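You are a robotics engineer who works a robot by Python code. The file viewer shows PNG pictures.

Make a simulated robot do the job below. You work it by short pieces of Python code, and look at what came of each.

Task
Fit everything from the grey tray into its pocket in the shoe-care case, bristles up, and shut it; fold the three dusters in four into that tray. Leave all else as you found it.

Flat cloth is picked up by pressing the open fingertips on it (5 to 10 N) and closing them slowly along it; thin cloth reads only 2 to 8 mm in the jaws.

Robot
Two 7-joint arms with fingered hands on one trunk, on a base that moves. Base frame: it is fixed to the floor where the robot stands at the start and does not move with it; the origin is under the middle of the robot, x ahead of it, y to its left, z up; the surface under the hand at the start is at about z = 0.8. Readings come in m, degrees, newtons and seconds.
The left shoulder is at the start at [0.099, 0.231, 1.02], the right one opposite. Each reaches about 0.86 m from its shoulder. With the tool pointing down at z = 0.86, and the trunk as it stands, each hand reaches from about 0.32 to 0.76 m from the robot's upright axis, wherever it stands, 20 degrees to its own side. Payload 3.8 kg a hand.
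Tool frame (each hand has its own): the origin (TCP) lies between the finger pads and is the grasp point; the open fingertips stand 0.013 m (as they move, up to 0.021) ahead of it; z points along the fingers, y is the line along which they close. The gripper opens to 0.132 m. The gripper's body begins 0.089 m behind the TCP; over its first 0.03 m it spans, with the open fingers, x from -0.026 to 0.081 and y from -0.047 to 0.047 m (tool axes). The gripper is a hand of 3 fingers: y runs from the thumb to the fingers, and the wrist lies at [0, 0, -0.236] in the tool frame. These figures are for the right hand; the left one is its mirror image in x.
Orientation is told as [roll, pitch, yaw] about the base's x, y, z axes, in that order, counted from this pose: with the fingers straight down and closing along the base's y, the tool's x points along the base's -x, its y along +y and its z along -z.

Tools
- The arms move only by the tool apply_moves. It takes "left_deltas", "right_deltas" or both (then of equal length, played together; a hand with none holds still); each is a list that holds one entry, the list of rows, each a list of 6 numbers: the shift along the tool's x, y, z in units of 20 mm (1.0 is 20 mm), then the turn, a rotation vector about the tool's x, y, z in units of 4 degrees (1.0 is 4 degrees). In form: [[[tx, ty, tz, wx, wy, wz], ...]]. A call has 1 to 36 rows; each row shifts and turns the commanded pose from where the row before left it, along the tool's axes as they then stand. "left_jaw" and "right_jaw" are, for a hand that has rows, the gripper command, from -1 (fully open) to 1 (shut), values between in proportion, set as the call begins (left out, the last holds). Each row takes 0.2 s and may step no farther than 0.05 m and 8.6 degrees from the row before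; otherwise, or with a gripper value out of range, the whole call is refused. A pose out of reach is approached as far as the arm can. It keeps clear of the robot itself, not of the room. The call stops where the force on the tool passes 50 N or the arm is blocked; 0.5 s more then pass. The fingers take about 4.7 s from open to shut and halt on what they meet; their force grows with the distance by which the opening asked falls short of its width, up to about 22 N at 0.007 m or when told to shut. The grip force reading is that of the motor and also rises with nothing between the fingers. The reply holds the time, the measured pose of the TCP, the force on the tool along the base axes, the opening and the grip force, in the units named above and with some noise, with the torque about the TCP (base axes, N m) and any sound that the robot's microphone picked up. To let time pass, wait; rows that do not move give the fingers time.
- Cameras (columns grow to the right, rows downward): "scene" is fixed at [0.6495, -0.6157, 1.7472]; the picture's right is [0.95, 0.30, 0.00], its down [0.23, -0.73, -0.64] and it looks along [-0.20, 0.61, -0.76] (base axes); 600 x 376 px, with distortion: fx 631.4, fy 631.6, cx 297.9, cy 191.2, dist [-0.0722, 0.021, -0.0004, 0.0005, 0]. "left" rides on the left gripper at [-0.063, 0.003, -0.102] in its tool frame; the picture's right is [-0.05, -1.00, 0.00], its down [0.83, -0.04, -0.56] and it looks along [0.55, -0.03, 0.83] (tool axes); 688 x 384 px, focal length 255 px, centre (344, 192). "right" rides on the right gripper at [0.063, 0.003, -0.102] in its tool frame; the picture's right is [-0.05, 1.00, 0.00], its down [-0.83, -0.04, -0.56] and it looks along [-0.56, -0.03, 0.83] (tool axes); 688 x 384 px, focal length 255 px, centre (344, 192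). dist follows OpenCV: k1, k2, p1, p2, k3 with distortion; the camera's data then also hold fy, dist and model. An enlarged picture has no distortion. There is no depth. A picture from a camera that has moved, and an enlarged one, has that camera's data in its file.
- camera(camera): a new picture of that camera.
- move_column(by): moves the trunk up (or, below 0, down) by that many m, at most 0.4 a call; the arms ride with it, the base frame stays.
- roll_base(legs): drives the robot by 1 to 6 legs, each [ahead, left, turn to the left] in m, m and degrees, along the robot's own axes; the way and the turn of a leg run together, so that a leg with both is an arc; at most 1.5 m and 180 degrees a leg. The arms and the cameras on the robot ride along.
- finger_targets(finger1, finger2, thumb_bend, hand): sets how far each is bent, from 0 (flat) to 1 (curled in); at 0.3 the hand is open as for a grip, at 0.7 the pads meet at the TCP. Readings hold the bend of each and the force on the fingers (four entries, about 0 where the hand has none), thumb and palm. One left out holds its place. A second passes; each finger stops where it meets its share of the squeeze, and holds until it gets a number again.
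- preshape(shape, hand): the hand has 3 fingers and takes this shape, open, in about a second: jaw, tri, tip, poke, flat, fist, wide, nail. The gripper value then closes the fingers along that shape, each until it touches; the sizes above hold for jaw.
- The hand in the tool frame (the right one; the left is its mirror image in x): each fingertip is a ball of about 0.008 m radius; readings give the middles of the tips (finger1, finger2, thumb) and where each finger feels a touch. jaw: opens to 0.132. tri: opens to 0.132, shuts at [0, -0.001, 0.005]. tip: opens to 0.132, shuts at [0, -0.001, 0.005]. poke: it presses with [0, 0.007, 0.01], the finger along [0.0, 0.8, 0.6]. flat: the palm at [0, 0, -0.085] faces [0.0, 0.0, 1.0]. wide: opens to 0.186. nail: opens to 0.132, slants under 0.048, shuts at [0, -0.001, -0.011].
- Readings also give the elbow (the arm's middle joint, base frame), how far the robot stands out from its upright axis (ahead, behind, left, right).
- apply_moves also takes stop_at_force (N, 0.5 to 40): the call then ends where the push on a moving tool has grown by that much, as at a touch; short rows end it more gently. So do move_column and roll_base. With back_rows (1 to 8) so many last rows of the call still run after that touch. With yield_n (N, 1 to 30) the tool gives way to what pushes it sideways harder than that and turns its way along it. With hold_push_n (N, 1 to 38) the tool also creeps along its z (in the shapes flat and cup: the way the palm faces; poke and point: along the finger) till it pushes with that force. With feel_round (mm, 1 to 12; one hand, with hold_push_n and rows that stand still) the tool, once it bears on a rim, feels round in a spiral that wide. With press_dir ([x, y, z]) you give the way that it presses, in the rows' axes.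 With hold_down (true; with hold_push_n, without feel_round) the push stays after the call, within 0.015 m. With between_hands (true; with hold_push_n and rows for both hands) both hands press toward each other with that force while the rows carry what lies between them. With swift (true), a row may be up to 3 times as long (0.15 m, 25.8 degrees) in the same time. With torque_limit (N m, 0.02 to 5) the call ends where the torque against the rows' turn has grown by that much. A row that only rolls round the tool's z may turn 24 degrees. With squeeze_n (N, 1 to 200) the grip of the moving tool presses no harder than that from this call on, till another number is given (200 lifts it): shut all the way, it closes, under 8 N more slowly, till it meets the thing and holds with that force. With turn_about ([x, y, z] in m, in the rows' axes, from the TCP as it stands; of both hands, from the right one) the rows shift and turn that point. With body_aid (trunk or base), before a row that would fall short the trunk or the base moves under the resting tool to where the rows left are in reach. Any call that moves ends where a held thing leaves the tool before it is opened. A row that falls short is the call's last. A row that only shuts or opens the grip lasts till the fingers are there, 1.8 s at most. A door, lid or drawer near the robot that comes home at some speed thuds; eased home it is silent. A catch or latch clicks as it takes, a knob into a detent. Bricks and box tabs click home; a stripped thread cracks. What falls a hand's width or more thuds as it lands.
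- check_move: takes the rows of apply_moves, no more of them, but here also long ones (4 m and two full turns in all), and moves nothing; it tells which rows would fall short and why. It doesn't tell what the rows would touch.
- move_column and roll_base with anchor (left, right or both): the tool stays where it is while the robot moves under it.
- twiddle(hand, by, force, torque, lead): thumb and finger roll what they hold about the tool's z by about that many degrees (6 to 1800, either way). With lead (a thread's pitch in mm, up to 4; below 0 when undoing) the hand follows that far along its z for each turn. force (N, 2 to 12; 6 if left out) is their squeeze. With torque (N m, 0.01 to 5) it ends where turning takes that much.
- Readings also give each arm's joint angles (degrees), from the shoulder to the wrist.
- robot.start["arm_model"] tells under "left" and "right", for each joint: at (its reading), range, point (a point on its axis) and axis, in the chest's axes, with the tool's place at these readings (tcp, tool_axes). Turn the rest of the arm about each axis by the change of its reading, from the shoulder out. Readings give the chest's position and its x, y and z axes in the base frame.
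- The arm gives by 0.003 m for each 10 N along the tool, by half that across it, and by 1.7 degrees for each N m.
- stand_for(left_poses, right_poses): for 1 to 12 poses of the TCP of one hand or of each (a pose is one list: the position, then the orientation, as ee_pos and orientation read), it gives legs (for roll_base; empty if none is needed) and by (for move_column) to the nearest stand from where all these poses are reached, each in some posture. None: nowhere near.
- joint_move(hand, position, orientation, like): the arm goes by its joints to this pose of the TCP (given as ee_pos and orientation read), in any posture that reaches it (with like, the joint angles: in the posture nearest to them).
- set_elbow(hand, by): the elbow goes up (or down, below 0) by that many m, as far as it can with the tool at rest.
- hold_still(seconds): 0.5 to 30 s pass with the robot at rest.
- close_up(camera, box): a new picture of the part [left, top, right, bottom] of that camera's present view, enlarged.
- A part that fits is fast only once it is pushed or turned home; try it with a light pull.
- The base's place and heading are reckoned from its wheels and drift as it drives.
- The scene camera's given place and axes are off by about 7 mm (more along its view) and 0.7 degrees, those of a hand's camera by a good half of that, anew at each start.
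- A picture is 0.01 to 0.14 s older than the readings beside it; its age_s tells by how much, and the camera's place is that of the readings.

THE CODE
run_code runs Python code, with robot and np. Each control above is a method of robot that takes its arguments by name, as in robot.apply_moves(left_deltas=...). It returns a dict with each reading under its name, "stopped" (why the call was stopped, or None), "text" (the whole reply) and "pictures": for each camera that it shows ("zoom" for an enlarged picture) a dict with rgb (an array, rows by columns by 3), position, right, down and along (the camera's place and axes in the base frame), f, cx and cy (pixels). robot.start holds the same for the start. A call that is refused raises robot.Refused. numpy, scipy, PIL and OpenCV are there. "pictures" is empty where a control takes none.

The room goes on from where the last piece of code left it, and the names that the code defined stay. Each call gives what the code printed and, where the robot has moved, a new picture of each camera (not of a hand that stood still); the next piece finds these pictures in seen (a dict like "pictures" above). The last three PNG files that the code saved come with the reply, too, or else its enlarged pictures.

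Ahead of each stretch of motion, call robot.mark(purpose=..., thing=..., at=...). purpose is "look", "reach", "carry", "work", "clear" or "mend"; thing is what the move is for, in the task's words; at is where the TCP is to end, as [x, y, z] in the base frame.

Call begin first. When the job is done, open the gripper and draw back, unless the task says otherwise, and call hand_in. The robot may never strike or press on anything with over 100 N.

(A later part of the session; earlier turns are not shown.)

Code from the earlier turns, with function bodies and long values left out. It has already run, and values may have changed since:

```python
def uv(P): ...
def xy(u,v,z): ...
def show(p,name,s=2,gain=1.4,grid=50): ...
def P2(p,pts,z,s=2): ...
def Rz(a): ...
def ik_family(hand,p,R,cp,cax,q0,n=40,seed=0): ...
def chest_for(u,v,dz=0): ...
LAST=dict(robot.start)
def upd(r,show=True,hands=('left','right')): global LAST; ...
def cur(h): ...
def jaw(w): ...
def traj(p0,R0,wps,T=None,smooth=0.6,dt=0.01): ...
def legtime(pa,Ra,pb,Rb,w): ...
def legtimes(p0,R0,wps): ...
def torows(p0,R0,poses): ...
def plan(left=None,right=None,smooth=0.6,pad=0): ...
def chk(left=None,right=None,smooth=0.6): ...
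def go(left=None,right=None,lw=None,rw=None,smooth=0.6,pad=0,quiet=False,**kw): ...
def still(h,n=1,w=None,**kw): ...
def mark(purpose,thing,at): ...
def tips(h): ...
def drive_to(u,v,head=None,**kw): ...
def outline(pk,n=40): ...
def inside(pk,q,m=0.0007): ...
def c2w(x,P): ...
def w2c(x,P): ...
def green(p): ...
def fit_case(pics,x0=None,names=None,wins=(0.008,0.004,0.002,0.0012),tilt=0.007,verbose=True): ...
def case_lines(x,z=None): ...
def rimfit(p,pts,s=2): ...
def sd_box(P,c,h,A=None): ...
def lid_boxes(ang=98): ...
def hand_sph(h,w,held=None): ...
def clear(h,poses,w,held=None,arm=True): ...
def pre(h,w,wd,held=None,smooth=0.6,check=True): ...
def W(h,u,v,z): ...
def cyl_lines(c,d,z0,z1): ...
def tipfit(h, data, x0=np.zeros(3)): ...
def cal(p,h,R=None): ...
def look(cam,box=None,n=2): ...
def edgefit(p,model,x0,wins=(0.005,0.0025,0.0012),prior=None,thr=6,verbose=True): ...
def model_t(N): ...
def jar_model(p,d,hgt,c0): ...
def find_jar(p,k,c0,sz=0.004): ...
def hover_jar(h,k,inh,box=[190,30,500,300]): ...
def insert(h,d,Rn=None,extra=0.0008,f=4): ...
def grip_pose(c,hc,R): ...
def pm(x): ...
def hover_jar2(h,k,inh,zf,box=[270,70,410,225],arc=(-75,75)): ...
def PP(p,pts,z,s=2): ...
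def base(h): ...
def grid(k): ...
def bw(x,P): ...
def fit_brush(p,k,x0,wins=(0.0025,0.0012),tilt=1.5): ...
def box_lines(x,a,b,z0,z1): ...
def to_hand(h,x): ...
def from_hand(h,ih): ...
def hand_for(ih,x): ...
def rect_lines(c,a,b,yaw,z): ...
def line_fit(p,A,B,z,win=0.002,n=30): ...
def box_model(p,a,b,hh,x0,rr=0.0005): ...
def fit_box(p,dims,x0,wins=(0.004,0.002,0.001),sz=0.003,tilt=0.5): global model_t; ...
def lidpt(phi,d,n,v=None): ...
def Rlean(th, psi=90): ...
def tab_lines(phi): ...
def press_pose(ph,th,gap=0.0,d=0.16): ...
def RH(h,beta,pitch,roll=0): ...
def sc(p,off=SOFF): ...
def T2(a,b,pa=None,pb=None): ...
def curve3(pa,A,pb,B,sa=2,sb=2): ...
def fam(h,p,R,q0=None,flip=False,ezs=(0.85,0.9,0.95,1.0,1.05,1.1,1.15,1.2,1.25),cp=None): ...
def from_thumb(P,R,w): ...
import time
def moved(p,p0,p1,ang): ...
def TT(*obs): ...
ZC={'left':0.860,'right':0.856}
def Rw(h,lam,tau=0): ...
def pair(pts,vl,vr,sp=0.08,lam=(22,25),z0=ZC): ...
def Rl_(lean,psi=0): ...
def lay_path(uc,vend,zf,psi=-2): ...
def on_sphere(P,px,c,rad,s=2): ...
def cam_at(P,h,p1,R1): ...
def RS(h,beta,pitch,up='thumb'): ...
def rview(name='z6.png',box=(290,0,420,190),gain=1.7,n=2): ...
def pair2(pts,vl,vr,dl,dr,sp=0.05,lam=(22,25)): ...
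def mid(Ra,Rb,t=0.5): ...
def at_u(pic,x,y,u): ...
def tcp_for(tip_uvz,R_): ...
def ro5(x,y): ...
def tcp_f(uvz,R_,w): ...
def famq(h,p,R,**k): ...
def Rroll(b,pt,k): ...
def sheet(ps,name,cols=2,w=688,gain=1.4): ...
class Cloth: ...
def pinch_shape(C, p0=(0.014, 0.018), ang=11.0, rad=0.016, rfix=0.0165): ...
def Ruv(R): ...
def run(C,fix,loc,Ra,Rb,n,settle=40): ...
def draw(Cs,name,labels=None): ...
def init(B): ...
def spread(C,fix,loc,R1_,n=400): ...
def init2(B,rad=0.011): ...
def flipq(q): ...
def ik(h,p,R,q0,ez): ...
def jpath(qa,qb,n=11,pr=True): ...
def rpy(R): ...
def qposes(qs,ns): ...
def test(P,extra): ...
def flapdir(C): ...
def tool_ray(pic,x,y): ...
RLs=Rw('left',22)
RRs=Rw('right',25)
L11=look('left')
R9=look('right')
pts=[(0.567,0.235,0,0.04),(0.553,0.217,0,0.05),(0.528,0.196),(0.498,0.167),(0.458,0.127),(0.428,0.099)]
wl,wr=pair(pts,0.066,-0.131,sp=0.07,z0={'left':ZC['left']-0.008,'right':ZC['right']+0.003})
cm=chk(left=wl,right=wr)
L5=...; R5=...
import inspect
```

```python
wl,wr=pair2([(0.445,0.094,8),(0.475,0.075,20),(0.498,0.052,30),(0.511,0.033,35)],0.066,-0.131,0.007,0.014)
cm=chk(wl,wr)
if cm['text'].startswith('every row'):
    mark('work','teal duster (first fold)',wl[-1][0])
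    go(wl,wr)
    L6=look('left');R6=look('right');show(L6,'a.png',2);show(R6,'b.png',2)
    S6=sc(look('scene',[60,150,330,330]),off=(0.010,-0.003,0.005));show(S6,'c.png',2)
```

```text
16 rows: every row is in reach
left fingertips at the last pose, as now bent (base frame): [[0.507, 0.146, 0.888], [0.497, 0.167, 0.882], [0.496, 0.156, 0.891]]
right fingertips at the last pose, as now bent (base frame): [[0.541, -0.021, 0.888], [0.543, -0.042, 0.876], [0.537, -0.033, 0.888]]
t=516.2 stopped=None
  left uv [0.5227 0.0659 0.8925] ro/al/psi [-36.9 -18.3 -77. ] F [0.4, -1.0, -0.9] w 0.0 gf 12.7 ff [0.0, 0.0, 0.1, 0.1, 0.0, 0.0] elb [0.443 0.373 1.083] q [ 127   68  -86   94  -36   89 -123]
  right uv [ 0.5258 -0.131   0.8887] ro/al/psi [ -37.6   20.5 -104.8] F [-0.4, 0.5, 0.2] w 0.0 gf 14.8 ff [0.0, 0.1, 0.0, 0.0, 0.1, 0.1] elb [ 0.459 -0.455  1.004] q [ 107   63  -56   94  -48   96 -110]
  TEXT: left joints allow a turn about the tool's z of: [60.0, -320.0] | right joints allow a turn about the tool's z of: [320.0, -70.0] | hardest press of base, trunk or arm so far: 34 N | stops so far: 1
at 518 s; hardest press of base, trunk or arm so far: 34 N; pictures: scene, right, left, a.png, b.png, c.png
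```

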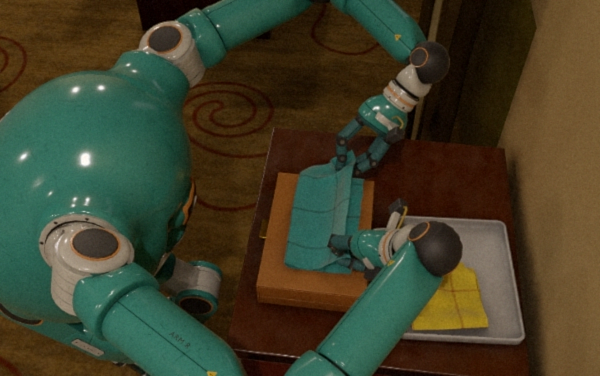

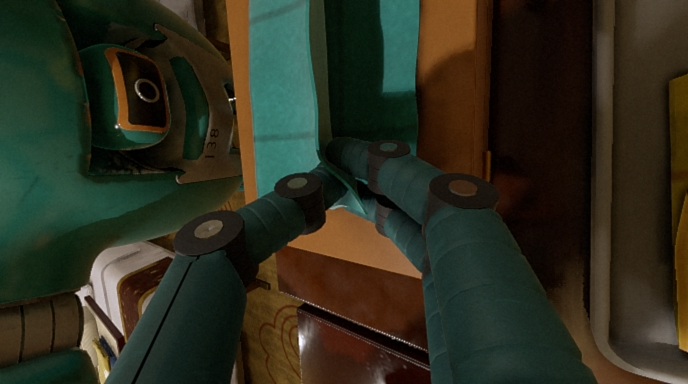

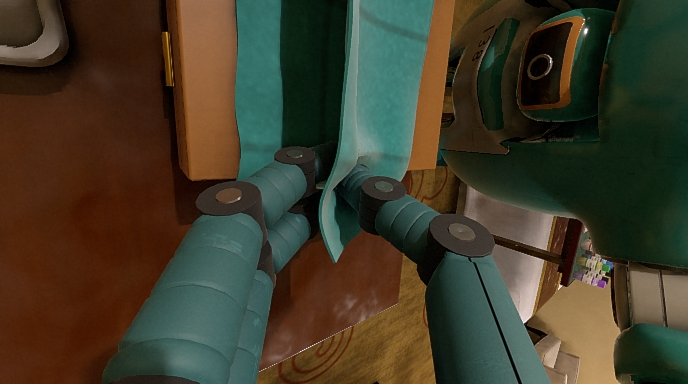

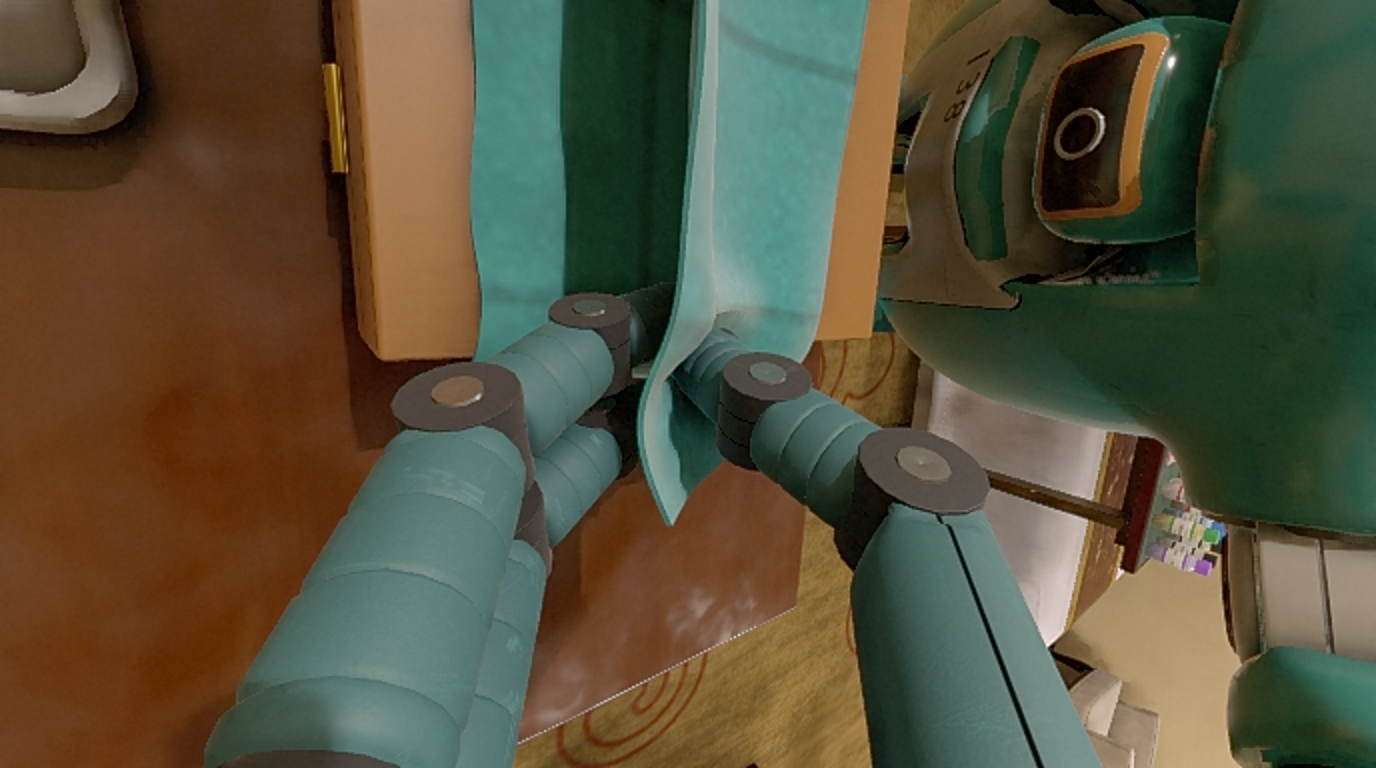

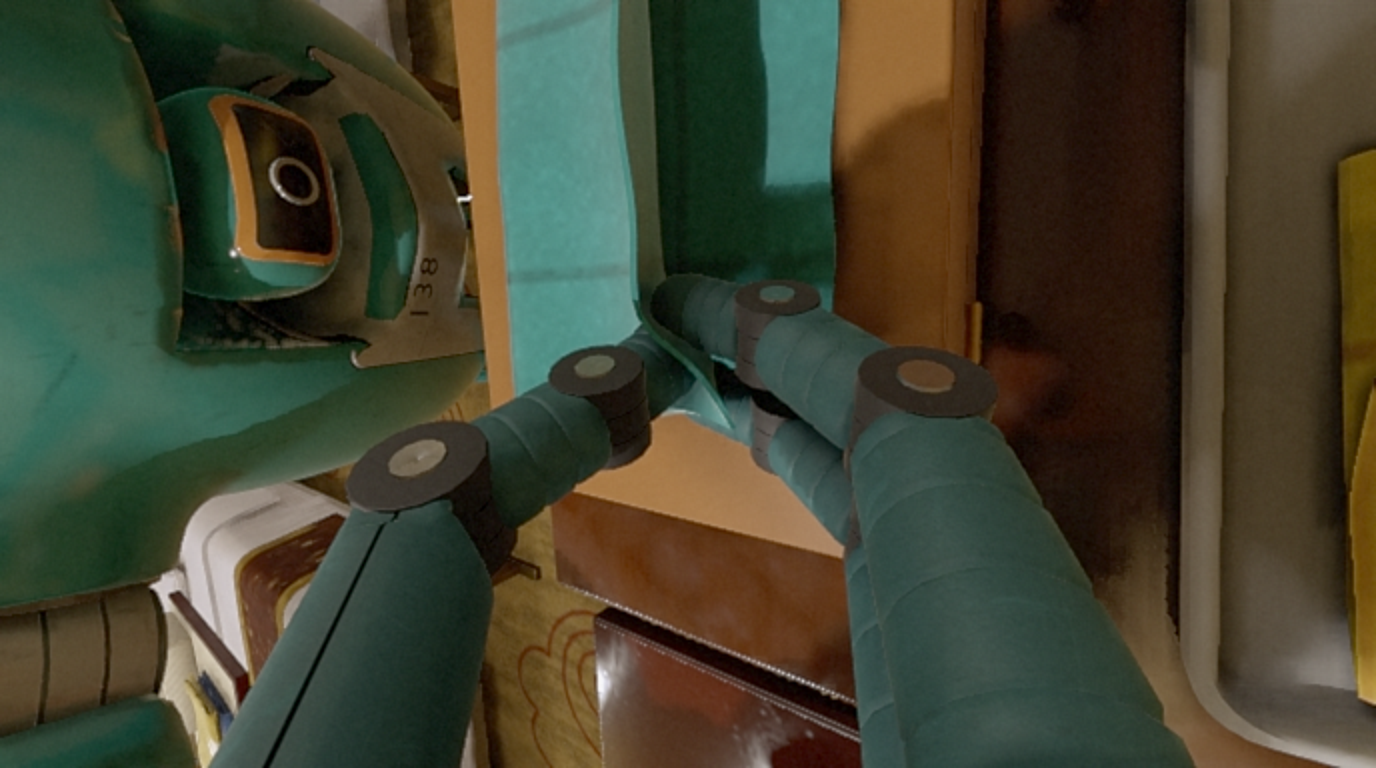

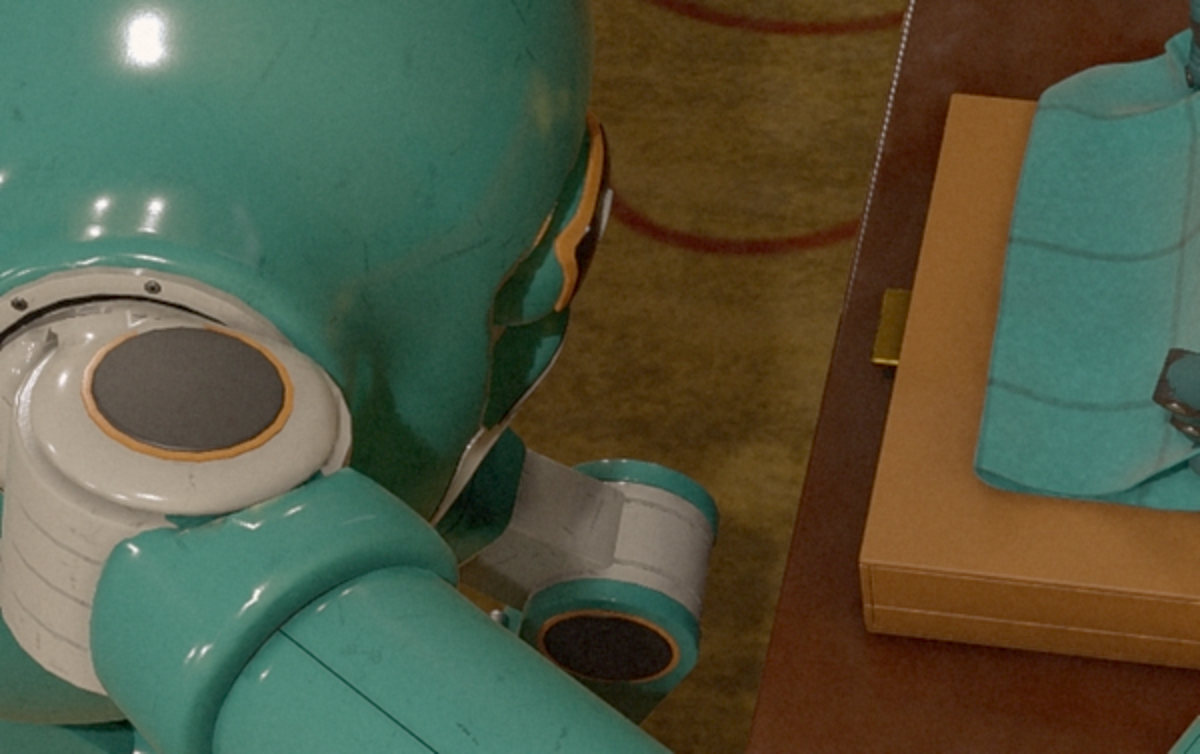

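```python
print('fold',P2(S6,[(1035,105),(1008,240),(988,380),(977,470)],0.866))
print('far L',P2(L6,[(474,50),(474,200),(480,320)],0.862))
print('far R',P2(R6,[(838,50),(832,180),(835,280)],0.858))
print('fold L',P2(L6,[(858,50),(830,220),(820,310)],0.868))
print('fold R',P2(R6,[(497,50),(503,200),(512,380)],0.864))
S7=sc(look('scene',[250,130,400,290]),off=(0.010,-0.003,0.005));show(S7,'c.png',2)
```

```text
fold [[ 0.439   0.0546  0.866 ]
 [ 0.4373 -0.0247  0.866 ]
 [ 0.439  -0.0997  0.866 ]
 [ 0.4407 -0.1446  0.866 ]]
far L [[ 0.5596 -0.0022  0.862 ]
 [ 0.5607  0.028   0.862 ]
 [ 0.5603  0.0544  0.862 ]]
far R [[ 0.5516 -0.0642  0.858 ]
 [ 0.5502 -0.0916  0.858 ]
 [ 0.5509 -0.1145  0.858 ]]
fold L [[ 0.442  -0.0322  0.868 ]
 [ 0.4477  0.0211  0.868 ]
 [ 0.4485  0.0512  0.868 ]]
fold R [[ 0.4369 -0.0313  0.864 ]
 [ 0.4325 -0.079   0.864 ]
 [ 0.4277 -0.1438  0.864 ]]
at 521 s; hardest press of base, trunk or arm so far: 34 N; pictures: c.png
```

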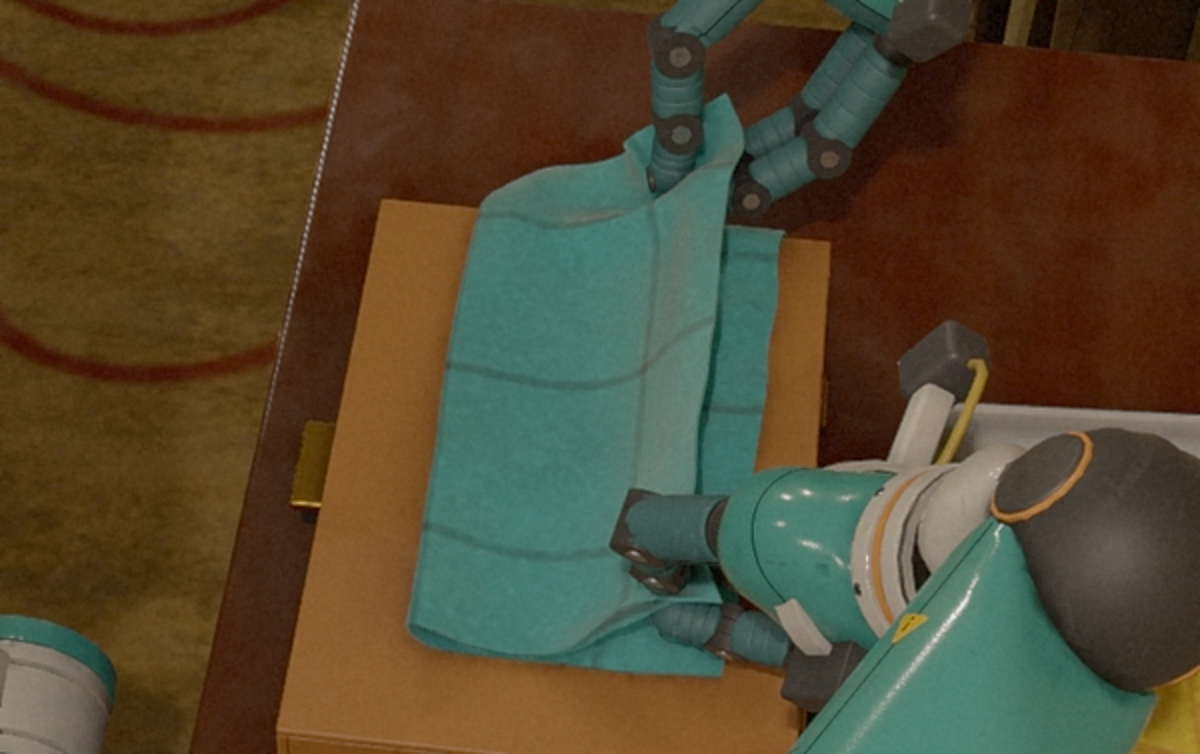

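```python
pl,Rl0=base('left');pr,Rr0=base('right')
ul=uv(pl);ur=uv(pr)
wl=[(xy(ul[0]+0.035,ul[1]+0.005,ul[2]+0.006),Rl0,0.05),(xy(ul[0]+0.062,ul[1]+0.035,ul[2]+0.035),Rl0,0.09)]
wr=[(xy(ur[0]+0.035,ur[1]-0.005,ur[2]+0.006),Rr0,0.05),(xy(ur[0]+0.062,ur[1]-0.035,ur[2]+0.04),Rr0,0.09)]
cm=chk(wl,wr)
Rwait=Rw('right',45)
print(famq('right',xy(0.48,-0.48,1.06),Rwait))
if cm['text'].startswith('every row'):
    mark('clear','teal duster',wl[-1][0])
    still(('left','right'),1,w=0.016)
    go(wl,wr)
    S7=sc(look('scene',[250,130,400,290]),off=(0.010,-0.003,0.005));show(S7,'c.png',2)
    L6=look('left');R6=look('right');show(L6,'a.png',2);show(R6,'b.png',2)
```

```text
10 rows: every row is in reach
left fingertips at the last pose, as now bent (base frame): [[0.563, 0.192, 0.923], [0.552, 0.213, 0.917], [0.551, 0.202, 0.926]]
right fingertips at the last pose, as now bent (base frame): [[0.609, -0.044, 0.928], [0.61, -0.065, 0.916], [0.604, -0.056, 0.928]]
    [ 122  117  -68   78  -30  112 -167] [ 0.22 -0.59  1.1 ]
    [  88  119  -42   76  -24  109 -172] [ 0.21 -0.58  1.12]

t=525.1 stopped=None
  left uv [0.5227 0.066  0.8924] ro/al/psi [-36.9 -18.3 -77. ] F [0.1, -0.4, -0.9] w 0.0178 gf 0.1 ff [0.0, 0.0, 0.1, 0.1, 0.0, 0.1] elb [0.443 0.373 1.083] q [ 127   68  -86   94  -36   89 -123]
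  right uv [ 0.5258 -0.1313  0.8888] ro/al/psi [ -37.5   20.5 -104.8] F [-0.2, -0.3, 0.2] w 0.0157 gf 0.0 ff [0.0, 0.0, 0.1, 0.0, 0.0, 0.0] elb [ 0.459 -0.455  1.004] q [ 107   63  -56   94  -48   96 -110]
  TEXT: left joints allow a turn about the tool's z of: [60.0, -320.0] | right joints allow a turn about the tool's z of: [320.0, -70.0] | hardest press of base, trunk or arm so far: 34 N | stops so far: 1
t=527.6 stopped=None
  left uv [0.585  0.1003 0.9272] ro/al/psi [-37.2 -18.1 -76.8] F [0.2, -0.6, -0.8] w 0.017 gf 0.0 ff [0.0, 0.0, 0.0, 0.0, 0.1, 0.1] elb [0.457 0.348 1.09 ] q [ 129   63  -86   73  -36  102 -130]
  right uv [ 0.5878 -0.1654  0.9283] ro/al/psi [ -37.5   20.5 -104.8] F [0.0, -0.3, 0.3] w 0.0153 gf 0.0 ff [0.0, 0.0, 0.0, 0.0, 0.0, 0.1] elb [ 0.473 -0.431  1.025] q [ 112   59  -56   74  -49  108 -118]
  TEXT: left joints allow a turn about the tool's z of: [50.0, -330.0] | right joints allow a turn about the tool's z of: [330.0, -60.0] | hardest press of base, trunk or arm so far: 34 N | stops so far: 1
at 528 s; hardest press of base, trunk or arm so far: 34 N; pictures: scene, right, left, c.png, a.png, b.png
```

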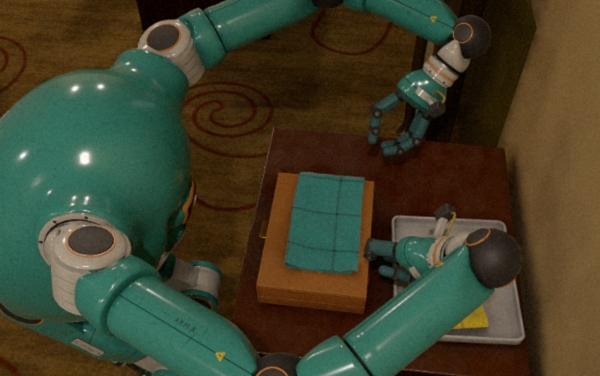

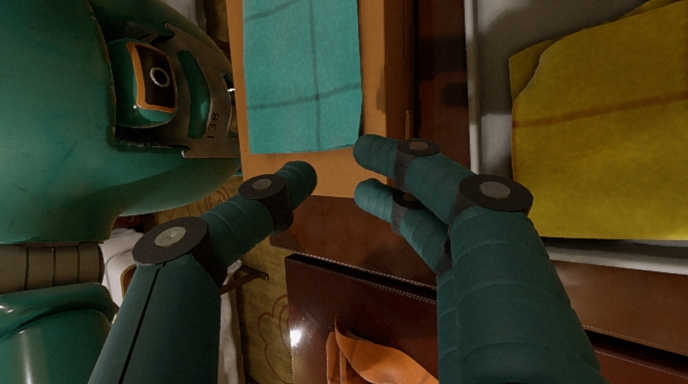

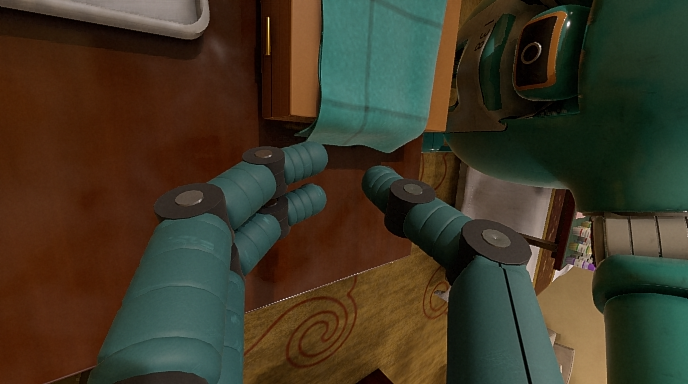

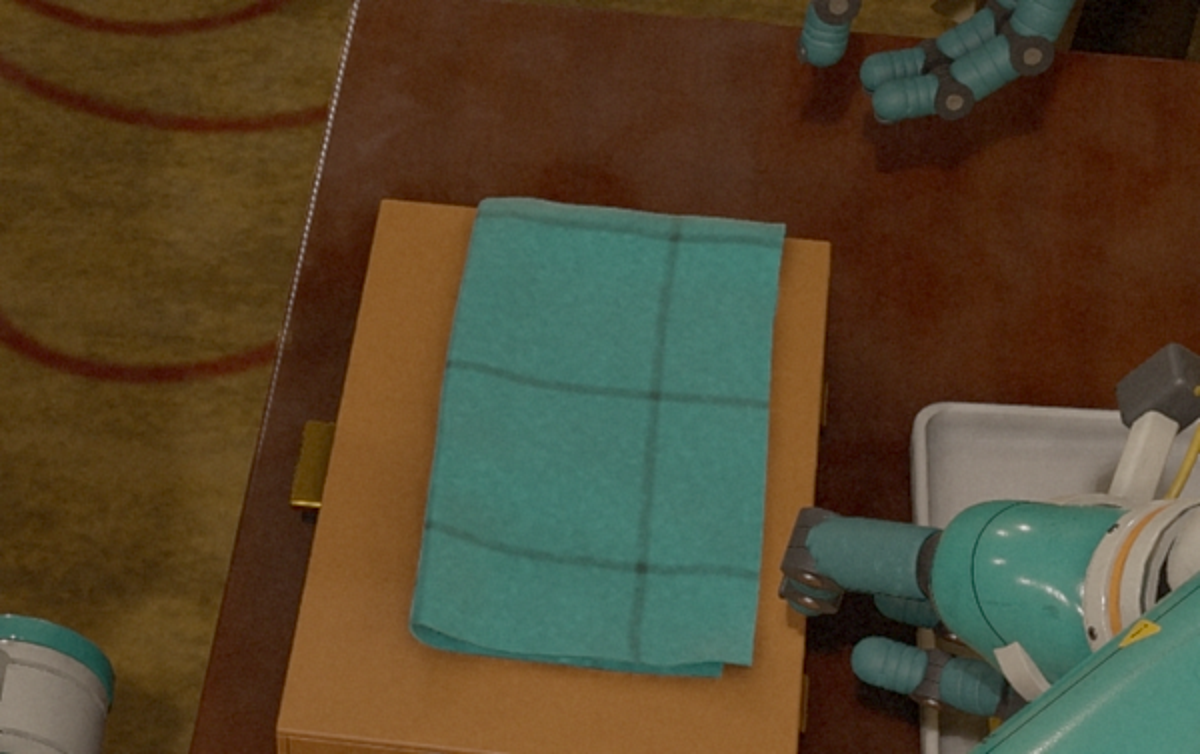

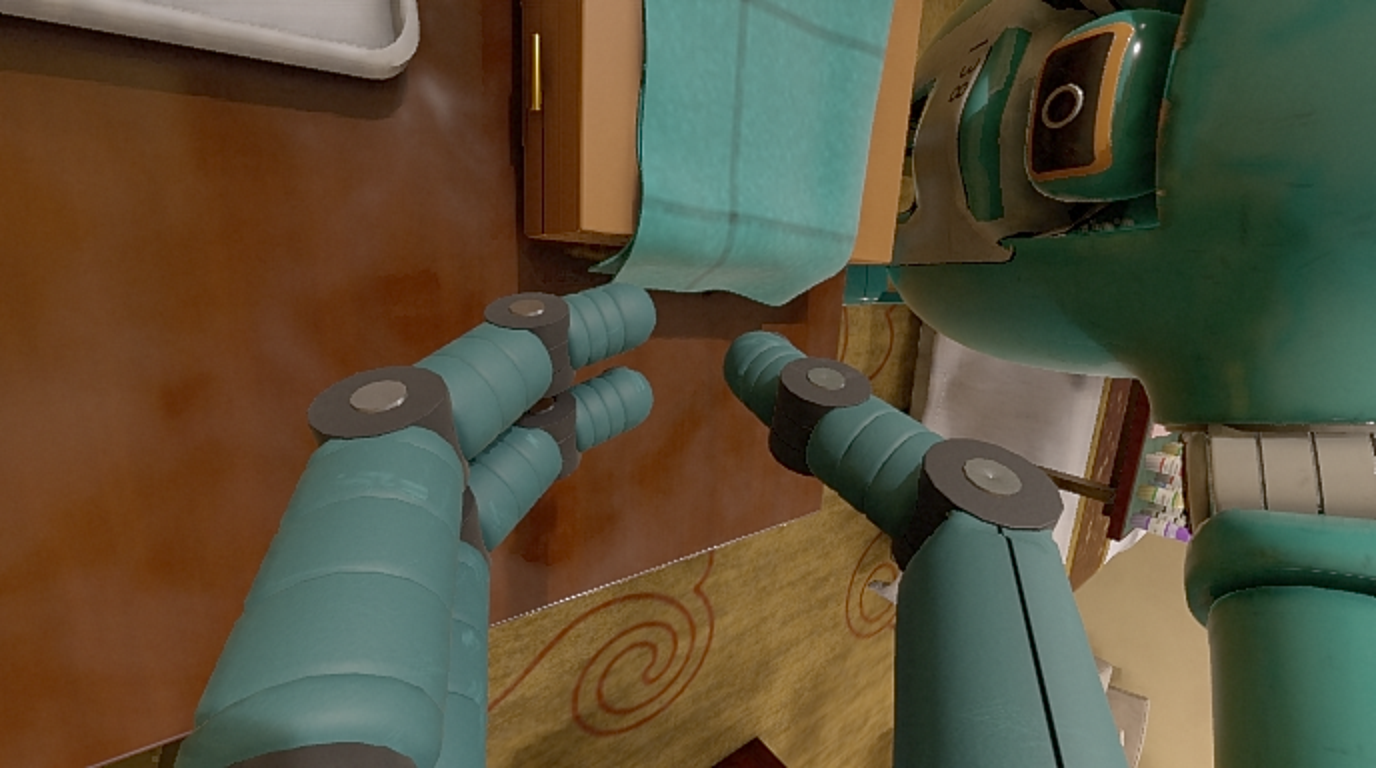

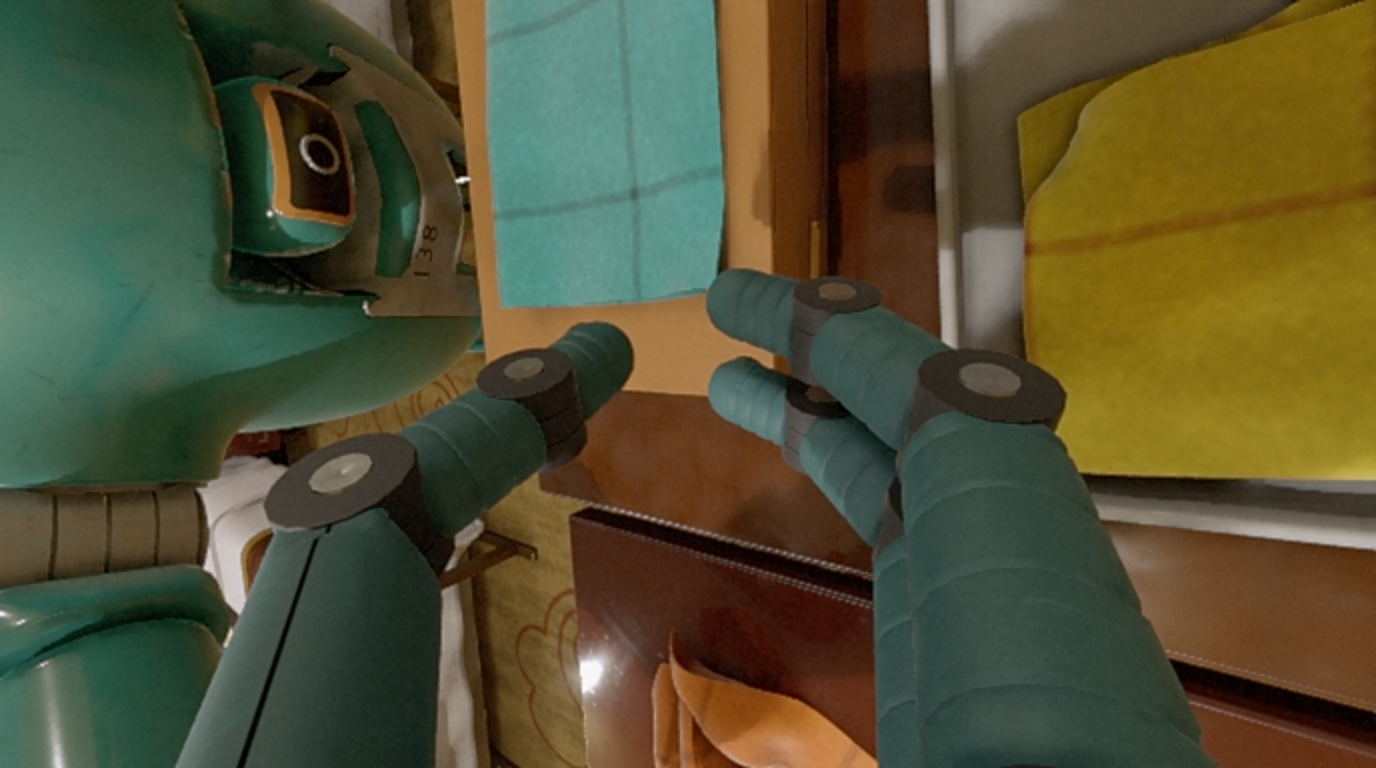

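```python
print('fold',P2(S7,[(478,207),(447,365),(426,525),(411,625)],0.866))
print('far top',P2(S7,[(784,226),(769,405),(758,575),(751,664)],0.864))
print('far low',P2(S7,[(721,675)],0.861))
print('right end',P2(S7,[(440,640),(520,654),(633,664)],0.865))
p,R=cur('left')
print('near corner',TT((L6,778,306),(S7,515,197)))
print('far corner top',TT((L6,612,281),(S7,784,224)))
print('stripe edge',TT((L6,690,291),(S7,677,216)))
for z in (0.835,0.845,0.855):
    print(z,P2(L6,[(590,270),(612,281),(690,291),(730,291),(778,306),(845,268)],z))
```

```text
fold [[ 0.4395  0.0573  0.866 ]
 [ 0.438  -0.0245  0.866 ]
 [ 0.4403 -0.0998  0.866 ]
 [ 0.441  -0.1438  0.866 ]]
far top [[ 0.5616  0.0645  0.864 ]
 [ 0.5614 -0.0266  0.864 ]
 [ 0.5624 -0.105   0.864 ]
 [ 0.5624 -0.1434  0.864 ]]
far low [[ 0.5523 -0.1474  0.861 ]]
right end [[ 0.452  -0.1481  0.865 ]
 [ 0.4809 -0.1503  0.865 ]
 [ 0.521  -0.1494  0.865 ]]
near corner (array([0.4526, 0.091 , 0.8313]), [0.004, 0.004], array([ 0.0499, -0.0532,  0.1466]))
far corner top (array([0.5625, 0.0795, 0.8478]), [0.0006, 0.0006], array([0.0103, 0.0272, 0.08  ]))
stripe edge (array([0.5197, 0.0831, 0.8407]), [0.002, 0.002], array([ 0.0251, -0.0038,  0.1067]))
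0.835 [[0.5659 0.0755 0.835 ]
 [0.5563 0.0793 0.835 ]
 [0.5175 0.0822 0.835 ]
 [0.4941 0.0816 0.835 ]
 [0.4611 0.0882 0.835 ]
 [0.41   0.0666 0.835 ]]
0.845 [[0.5707 0.0756 0.845 ]
 [0.5616 0.0792 0.845 ]
 [0.5249 0.0819 0.845 ]
 [0.5027 0.0813 0.845 ]
 [0.4715 0.0877 0.845 ]
 [0.4232 0.0672 0.845 ]]
0.855 [[0.5755 0.0757 0.855 ]
 [0.5669 0.0791 0.855 ]
 [0.5323 0.0817 0.855 ]
 [0.5114 0.0811 0.855 ]
 [0.482  0.0871 0.855 ]
 [0.4364 0.0678 0.855 ]]
at 528 s; hardest press of base, trunk or arm so far: 34 N; pictures: none, as the robot has not moved
```

```python
for pos in [(0.50,-0.47,1.04),(0.50,-0.50,1.02),(0.52,-0.48,1.06)]:
  for nm,Rr in [('w15',Rw('right',15)),('w25',Rw('right',25)),('w25 yaw-20',Rz(-20)@Rw('right',25)),('w35 yaw-25',Rz(-25)@Rw('right',35))]:
    print(pos,nm);print(famq('right',xy(*pos),Rr),end='')
print('taker');print(famq('right',xy(0.55,-0.186,1.07),RH('right',80,5)))
print(famq('right',xy(0.517,-0.091,1.055),RH('right',80,5)))
```

```text
(0.5, -0.47, 1.04) w15
    [ 156  110  -91   91  -58  115 -155] [ 0.25 -0.58  1.11]
(0.5, -0.47, 1.04) w25
    [ 170  112 -108   87  -52  113 -159] [ 0.24 -0.58  1.1 ]
    [  58  122  -11   83  -38  104 -169] [ 0.22 -0.56  1.15]
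(0.5, -0.47, 1.04) w25 yaw-20
    [ 133  117  -71   94  -51  105 -140] [ 0.21 -0.59  1.1 ]
    [  81  125  -32   92  -39   96 -149] [ 0.19 -0.57  1.15]
    [  63  136  -28   91  -27   89 -160] [ 0.17 -0.53  1.2 ]
    [  51  146  -31   90  -15   84 -172] [ 0.18 -0.49  1.24]
(0.5, -0.47, 1.04) w35 yaw-25
    [  38   91   46   91  -61  115 -125] [ 0.25 -0.6   1.  ]
    [   0   98   70   90  -53  104 -133] [ 0.21 -0.6   1.05]
    [ -54   98  111   90  -45   95 -141] [ 0.18 -0.59  1.1 ]
(0.5, -0.5, 1.02) w15
    [ 170  112 -108   89  -62  115 -161] [ 0.24 -0.58  1.1 ]
    [  60  122  -13   85  -47  105 -170] [ 0.22 -0.56  1.15]
(0.5, -0.5, 1.02) w25
    [ 139  113  -82   84  -52  112 -166] [ 0.23 -0.58  1.1 ]
    [  71  119  -24   81  -42  106 -172] [ 0.22 -0.57  1.13]
(0.5, -0.5, 1.02) w25 yaw-20
    [ 170  119 -106   91  -59  109 -143] [ 0.21 -0.59  1.07]
    [ 127  119  -70   91  -51  103 -147] [ 0.2  -0.59  1.1 ]
    [  82  127  -39   89  -39   94 -156] [ 0.18 -0.57  1.15]
    [  61  136  -34   88  -26   87 -167] [ 0.18 -0.53  1.2 ]
(0.5, -0.5, 1.02) w35 yaw-25
    [  29   90   51   88  -62  114 -132] [ 0.23 -0.6   1.  ]
    [ -10   97   74   86  -53  103 -140] [ 0.19 -0.6   1.05]
    [ -56   96  108   86  -45   94 -148] [ 0.17 -0.59  1.1 ]
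(0.52, -0.48, 1.06) w15
(0.52, -0.48, 1.06) w25
    [ 163  106 -101   78  -52  115 -162] [ 0.26 -0.57  1.12]
    [ 170  106 -109   78  -52  115 -163] [ 0.26 -0.57  1.12]
(0.52, -0.48, 1.06) w25 yaw-20
    [ 170  112 -103   86  -56  110 -140] [ 0.24 -0.58  1.1 ]
    [  64  122  -12   82  -41  101 -150] [ 0.21 -0.56  1.15]
    [  53  134  -17   81  -27   93 -161] [ 0.2  -0.53  1.2 ]
    [  44  144  -24   81  -14   89 -172] [ 0.2  -0.49  1.24]
(0.52, -0.48, 1.06) w35 yaw-25
    [ 131  118  -70   87  -46  100 -141] [ 0.21 -0.59  1.1 ]
    [  81  126  -35   85  -32   92 -151] [ 0.18 -0.57  1.15]
    [  61  136  -31   84  -17   87 -163] [ 0.18 -0.53  1.2 ]
    [  51  143  -33   83   -7   85 -172] [ 0.18 -0.5   1.23]
taker
    [  61   56   19  118  -61   68 -113] [ 0.36 -0.51  0.85]
    [  56   70   12  118  -48   56 -123] [ 0.32 -0.56  0.9 ]
    [  53   81    7  118  -35   48 -134] [ 0.3  -0.58  0.95]
    [  51   92    2  117  -19   43 -148] [ 0.28 -0.59  1.  ]
    [  52  102   -6  117   -2   41 -164] [ 0.27 -0.59  1.05]
    [  61  106  -18  118    7   41 -172] [ 0.26 -0.58  1.07]

    [ 66  55   5 131 -76  55 -99] [ 0.38 -0.49  0.85]
    [  65   67   -2  131  -68   42 -105] [ 0.36 -0.53  0.9 ]
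    [  67   78   -9  131  -56   32 -114] [ 0.34 -0.56  0.95]
    [  72   88  -20  132  -39   24 -129] [ 0.33 -0.57  1.  ]
    [  87   96  -40  133  -12   19 -154] [ 0.31 -0.57  1.05]
    [ 107  100  -63  133    6   19 -172] [ 0.31 -0.57  1.08]
at 528 s; hardest press of base, trunk or arm so far: 34 N; pictures: none, as the robot has not moved
```

```python
Rp=Rl_(50,0);Rwait=Rz(-25)@Rw('right',25)
pl,Rl0=base('left');pr,Rr0=base('right')
wl=[(xy(0.55,0.13,0.918),mid(Rl0,Rp,0.6),0.10,35),(xy(0.510,0.112,0.875),Rp,0.08,35),(xy(0.505,0.099,0.857),Rp,0.05,35)]
wr=[(xy(0.555,-0.28,0.99),mid(Rr0,Rwait,0.55),0.14,35),(xy(0.51,-0.43,1.025),Rwait,0.14,35),(xy(0.50,-0.47,1.03),Rwait,0.10,35)]
cm=chk(wl,wr)
if cm['text'].startswith('every row'):
    mark('reach','teal duster (end of the strip)',wl[-1][0])
    go(wl,wr,lw=0.055)
    L7=look('left');RO7=look('right');show(L7,'a.png',2);show(RO7,'b.png',2)
    S8=sc(look('scene',[270,130,400,230]),off=(0.010,-0.003,0.005));show(S8,'c.png',2)
    print([np.round(uv(t),4) for t in tips('left')])
```

```text
18 rows: every row is in reach
left fingertips at the last pose, as now bent (base frame): [[0.489, 0.198, 0.842], [0.466, 0.194, 0.841], [0.481, 0.175, 0.867]]
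right fingertips at the last pose, as now bent (base frame): [[0.596, -0.363, 1.031], [0.591, -0.384, 1.021], [0.56, -0.366, 1.028]]
t=531.5 stopped=None
  left uv [0.5048 0.0993 0.8568] ro/al/psi [-50.    0.2  -0.1] F [-0.9, 0.3, -0.3] w 0.0549 gf 0.0 ff [0.0, 0.0, 0.1, 0.0, 0.0, 0.0] elb [0.3   0.485 1.084] q [121 100 -95 127 -37  42 -66]
  right uv [ 0.5006 -0.4701  1.0313] ro/al/psi [  -0.6   24.9 -115. ] F [0.1, -0.3, 0.0] w 0.0153 gf 0.0 ff [0.0, 0.0, 0.0, 0.0, 0.0, 0.0] elb [ 0.19  -0.581  1.119] q [ 106  121  -50   96  -47   98 -140]
  TEXT: left joints allow a turn about the tool's z of: [110.0, -250.0] | right joints allow a turn about the tool's z of: [340.0, -30.0] | hardest press of base, trunk or arm so far: 34 N | stops so far: 1
[array([0.5167, 0.117 , 0.8265]), array([0.4928, 0.1182, 0.8264]), array([0.5046, 0.0733, 0.8816])]
at 532 s; hardest press of base, trunk or arm so far: 34 N; pictures: scene, right, left, a.png, b.png, c.png
```

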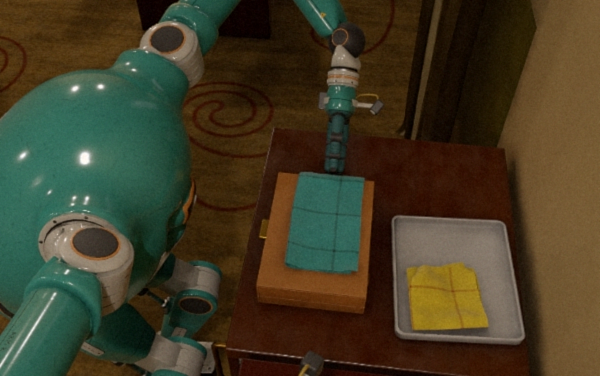

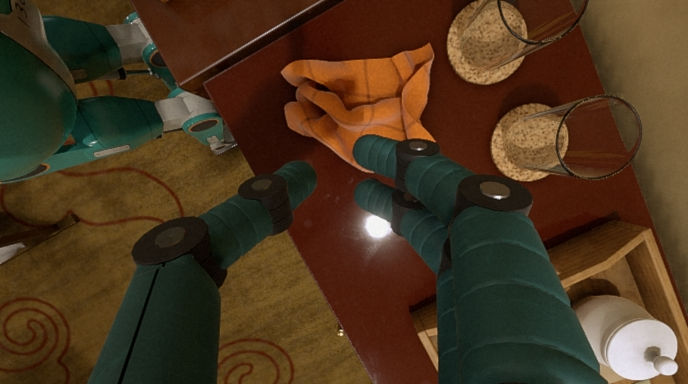

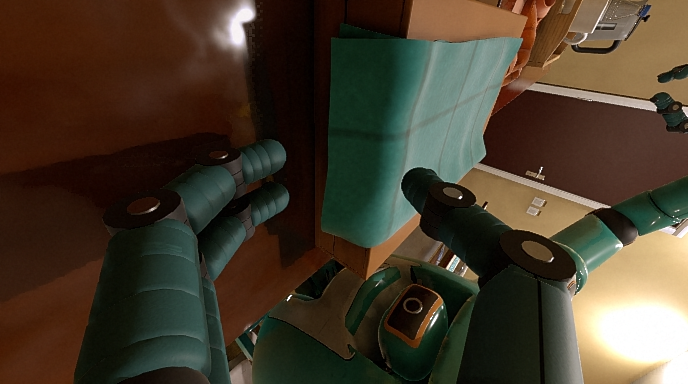

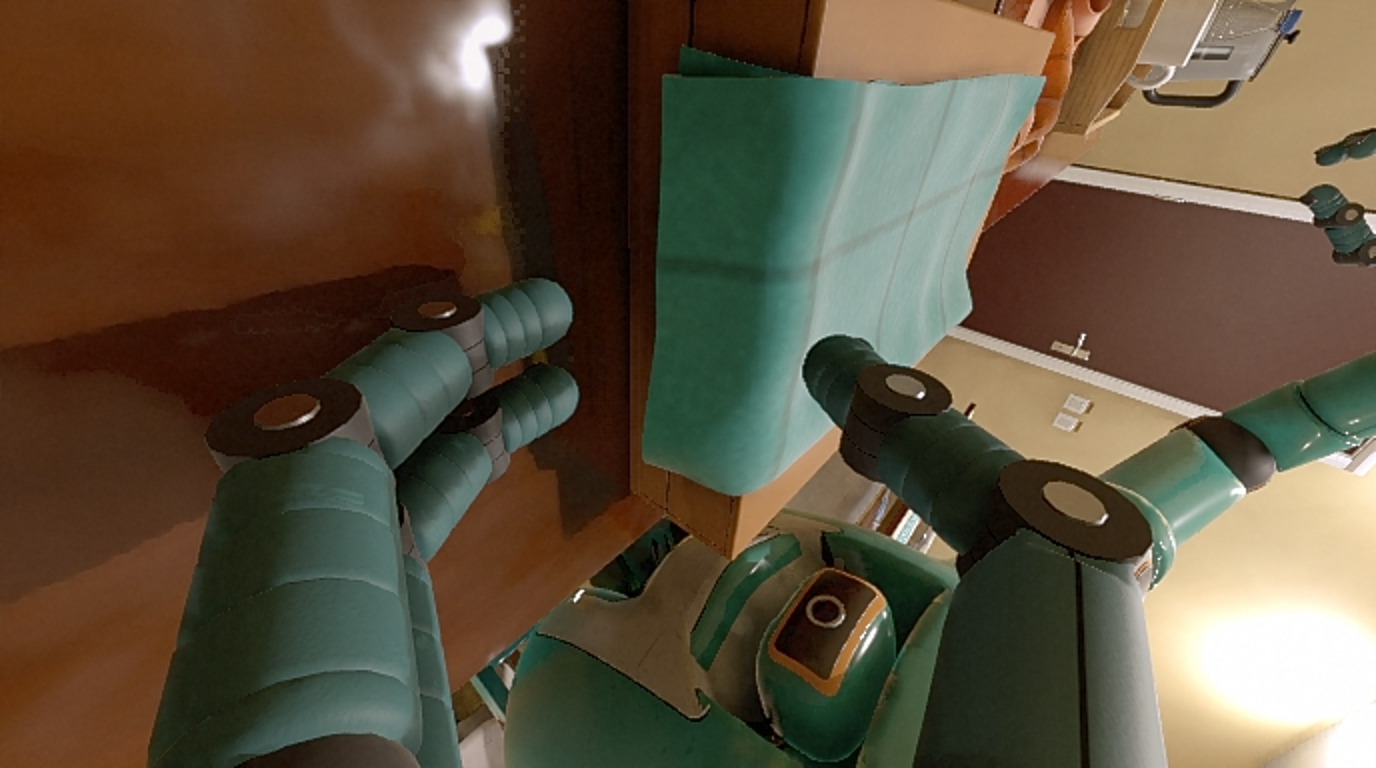

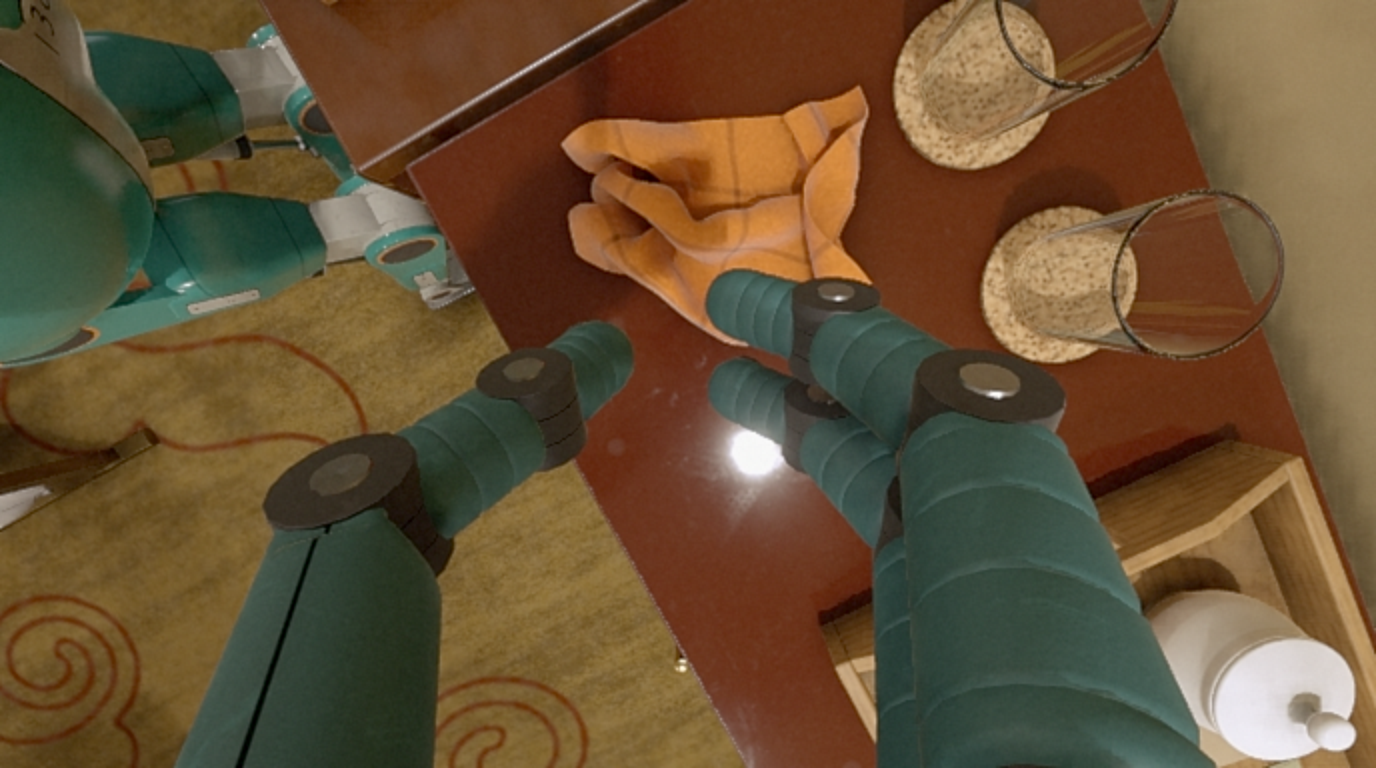

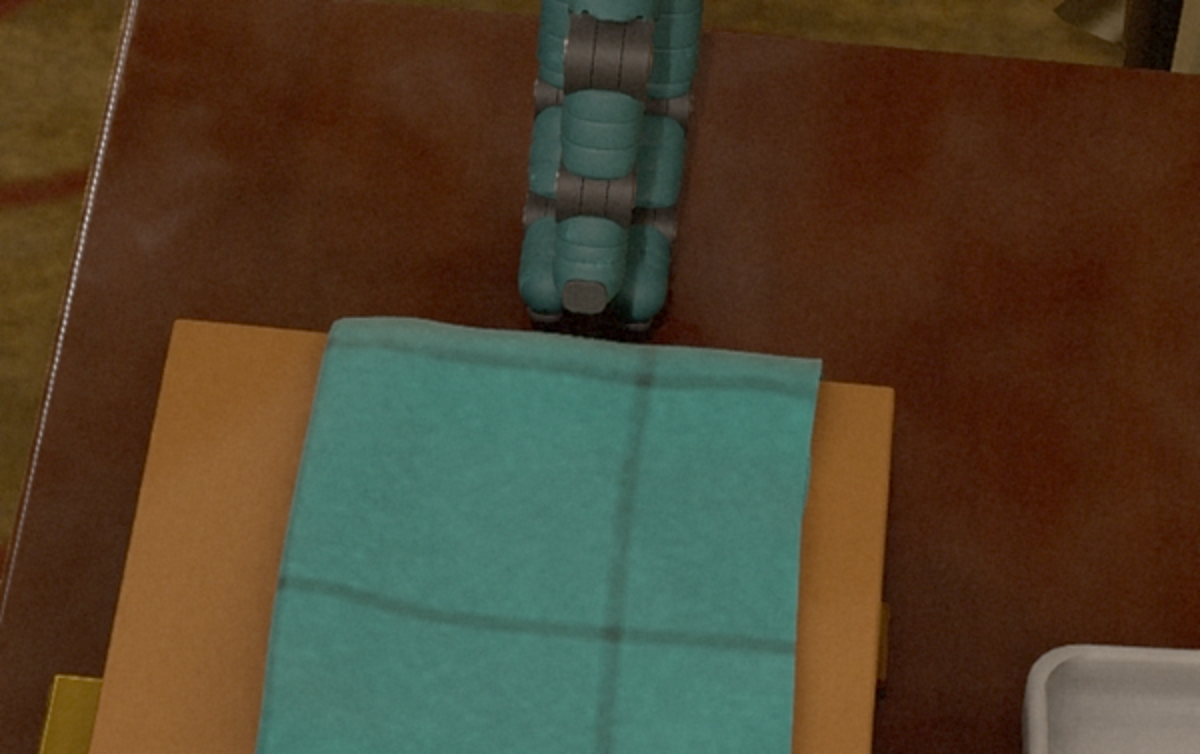

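```python
p,R=cur('left')
print('far corner top',TT((L6,612,281),(L7,663,74),(S8,822,360)))
print('far corner low',TT((L6,590,270),(L7,681,44)))
print('stripe edge',TT((L6,690,291),(L7,657,266)))
print('near corner',TT((L6,778,306),(L7,644,462)))
print('case corner',TT((L7,737,557),(S8,175,321)))
for pose in [(0.502,0.085,0.853),(0.502,0.0575,0.853),(0.502,0.0575,0.885)]:
    P_=xy(*pose);print(pose,[np.round(uv(P_+Rp@np.array(t)),4) for t in LAST['left_fingertips']])
```

```text
far corner top (array([0.5618, 0.084 , 0.839 ]), [0.0056, 0.0044, 0.0029], array([-0.0571,  0.0037,  0.023 ]))
far corner low (array([0.5669, 0.0762, 0.8327]), [0.002, 0.002], array([-0.0622,  0.0035,  0.033 ]))
stripe edge (array([0.5186, 0.0825, 0.833 ]), [0.0021, 0.0021], array([-0.0139,  0.0074,  0.0282]))
near corner (array([0.4574, 0.0886, 0.8327]), [0.0009, 0.0009], array([0.0473, 0.0116, 0.0239]))
case corner (array([0.4009, 0.061 , 0.8578]), [0.002, 0.002], array([ 0.1039, -0.0252,  0.029 ]))
(0.502, 0.085, 0.853) [array([0.514 , 0.1027, 0.8227]), array([0.4901, 0.1038, 0.8226]), array([0.5017, 0.059 , 0.8778])]
(0.502, 0.0575, 0.853) [array([0.514 , 0.0752, 0.8227]), array([0.4901, 0.0763, 0.8226]), array([0.5017, 0.0315, 0.8778])]
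(0.502, 0.0575, 0.885) [array([0.514 , 0.0752, 0.8547]), array([0.4901, 0.0763, 0.8546]), array([0.5017, 0.0315, 0.9098])]
at 532 s; hardest press of base, trunk or arm so far: 34 N; pictures: none, as the robot has not moved
```

```python
wl=[(xy(0.503,0.085,0.8525),Rp,0.05),(xy(0.502,0.0545,0.8525),Rp,0.04),(xy(0.502,0.0585,0.868),Rp,0.03),(xy(0.502,0.0625,0.884),Rp,0.03),(xy(0.502,0.058,0.888),Rp,0.02)]
cm=chk(wl)
if cm['text'].startswith('every row'):
    mark('reach','teal duster (end of the strip)',wl[-1][0])
    go(wl,lw=0.062,smooth=0.3)
    L8=look('left');show(L8,'a.png',2)
    S8=sc(look('scene',[270,130,400,230]),off=(0.010,-0.003,0.005));show(S8,'c.png',2)
    print([np.round(uv(t),4) for t in tips('left')])
```

```text
16 rows: every row is in reach
left fingertips at the last pose, as now bent (base frame): [[0.492, 0.168, 0.858], [0.468, 0.165, 0.857], [0.488, 0.122, 0.913]]
t=534.7 stopped=None
  left uv [0.5026 0.0578 0.8879] ro/al/psi [-50.   -0.4  -0.1] F [-0.9, 0.4, -0.2] w 0.0613 gf 0.1 ff [0.0, 0.1, 0.1, 0.0, 0.0, 0.0] elb [0.322 0.472 1.096] q [129  96 -96 129 -41  40 -54]
  TEXT: left joints allow a turn about the tool's z of: [120.0, -250.0] | hardest press of base, trunk or arm so far: 34 N | stops so far: 1
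[array([0.5149, 0.079 , 0.8551]), array([0.4911, 0.08  , 0.856 ]), array([0.5014, 0.0293, 0.9166])]
at 535 s; hardest press of base, trunk or arm so far: 34 N; pictures: scene, left, a.png, c.png
```

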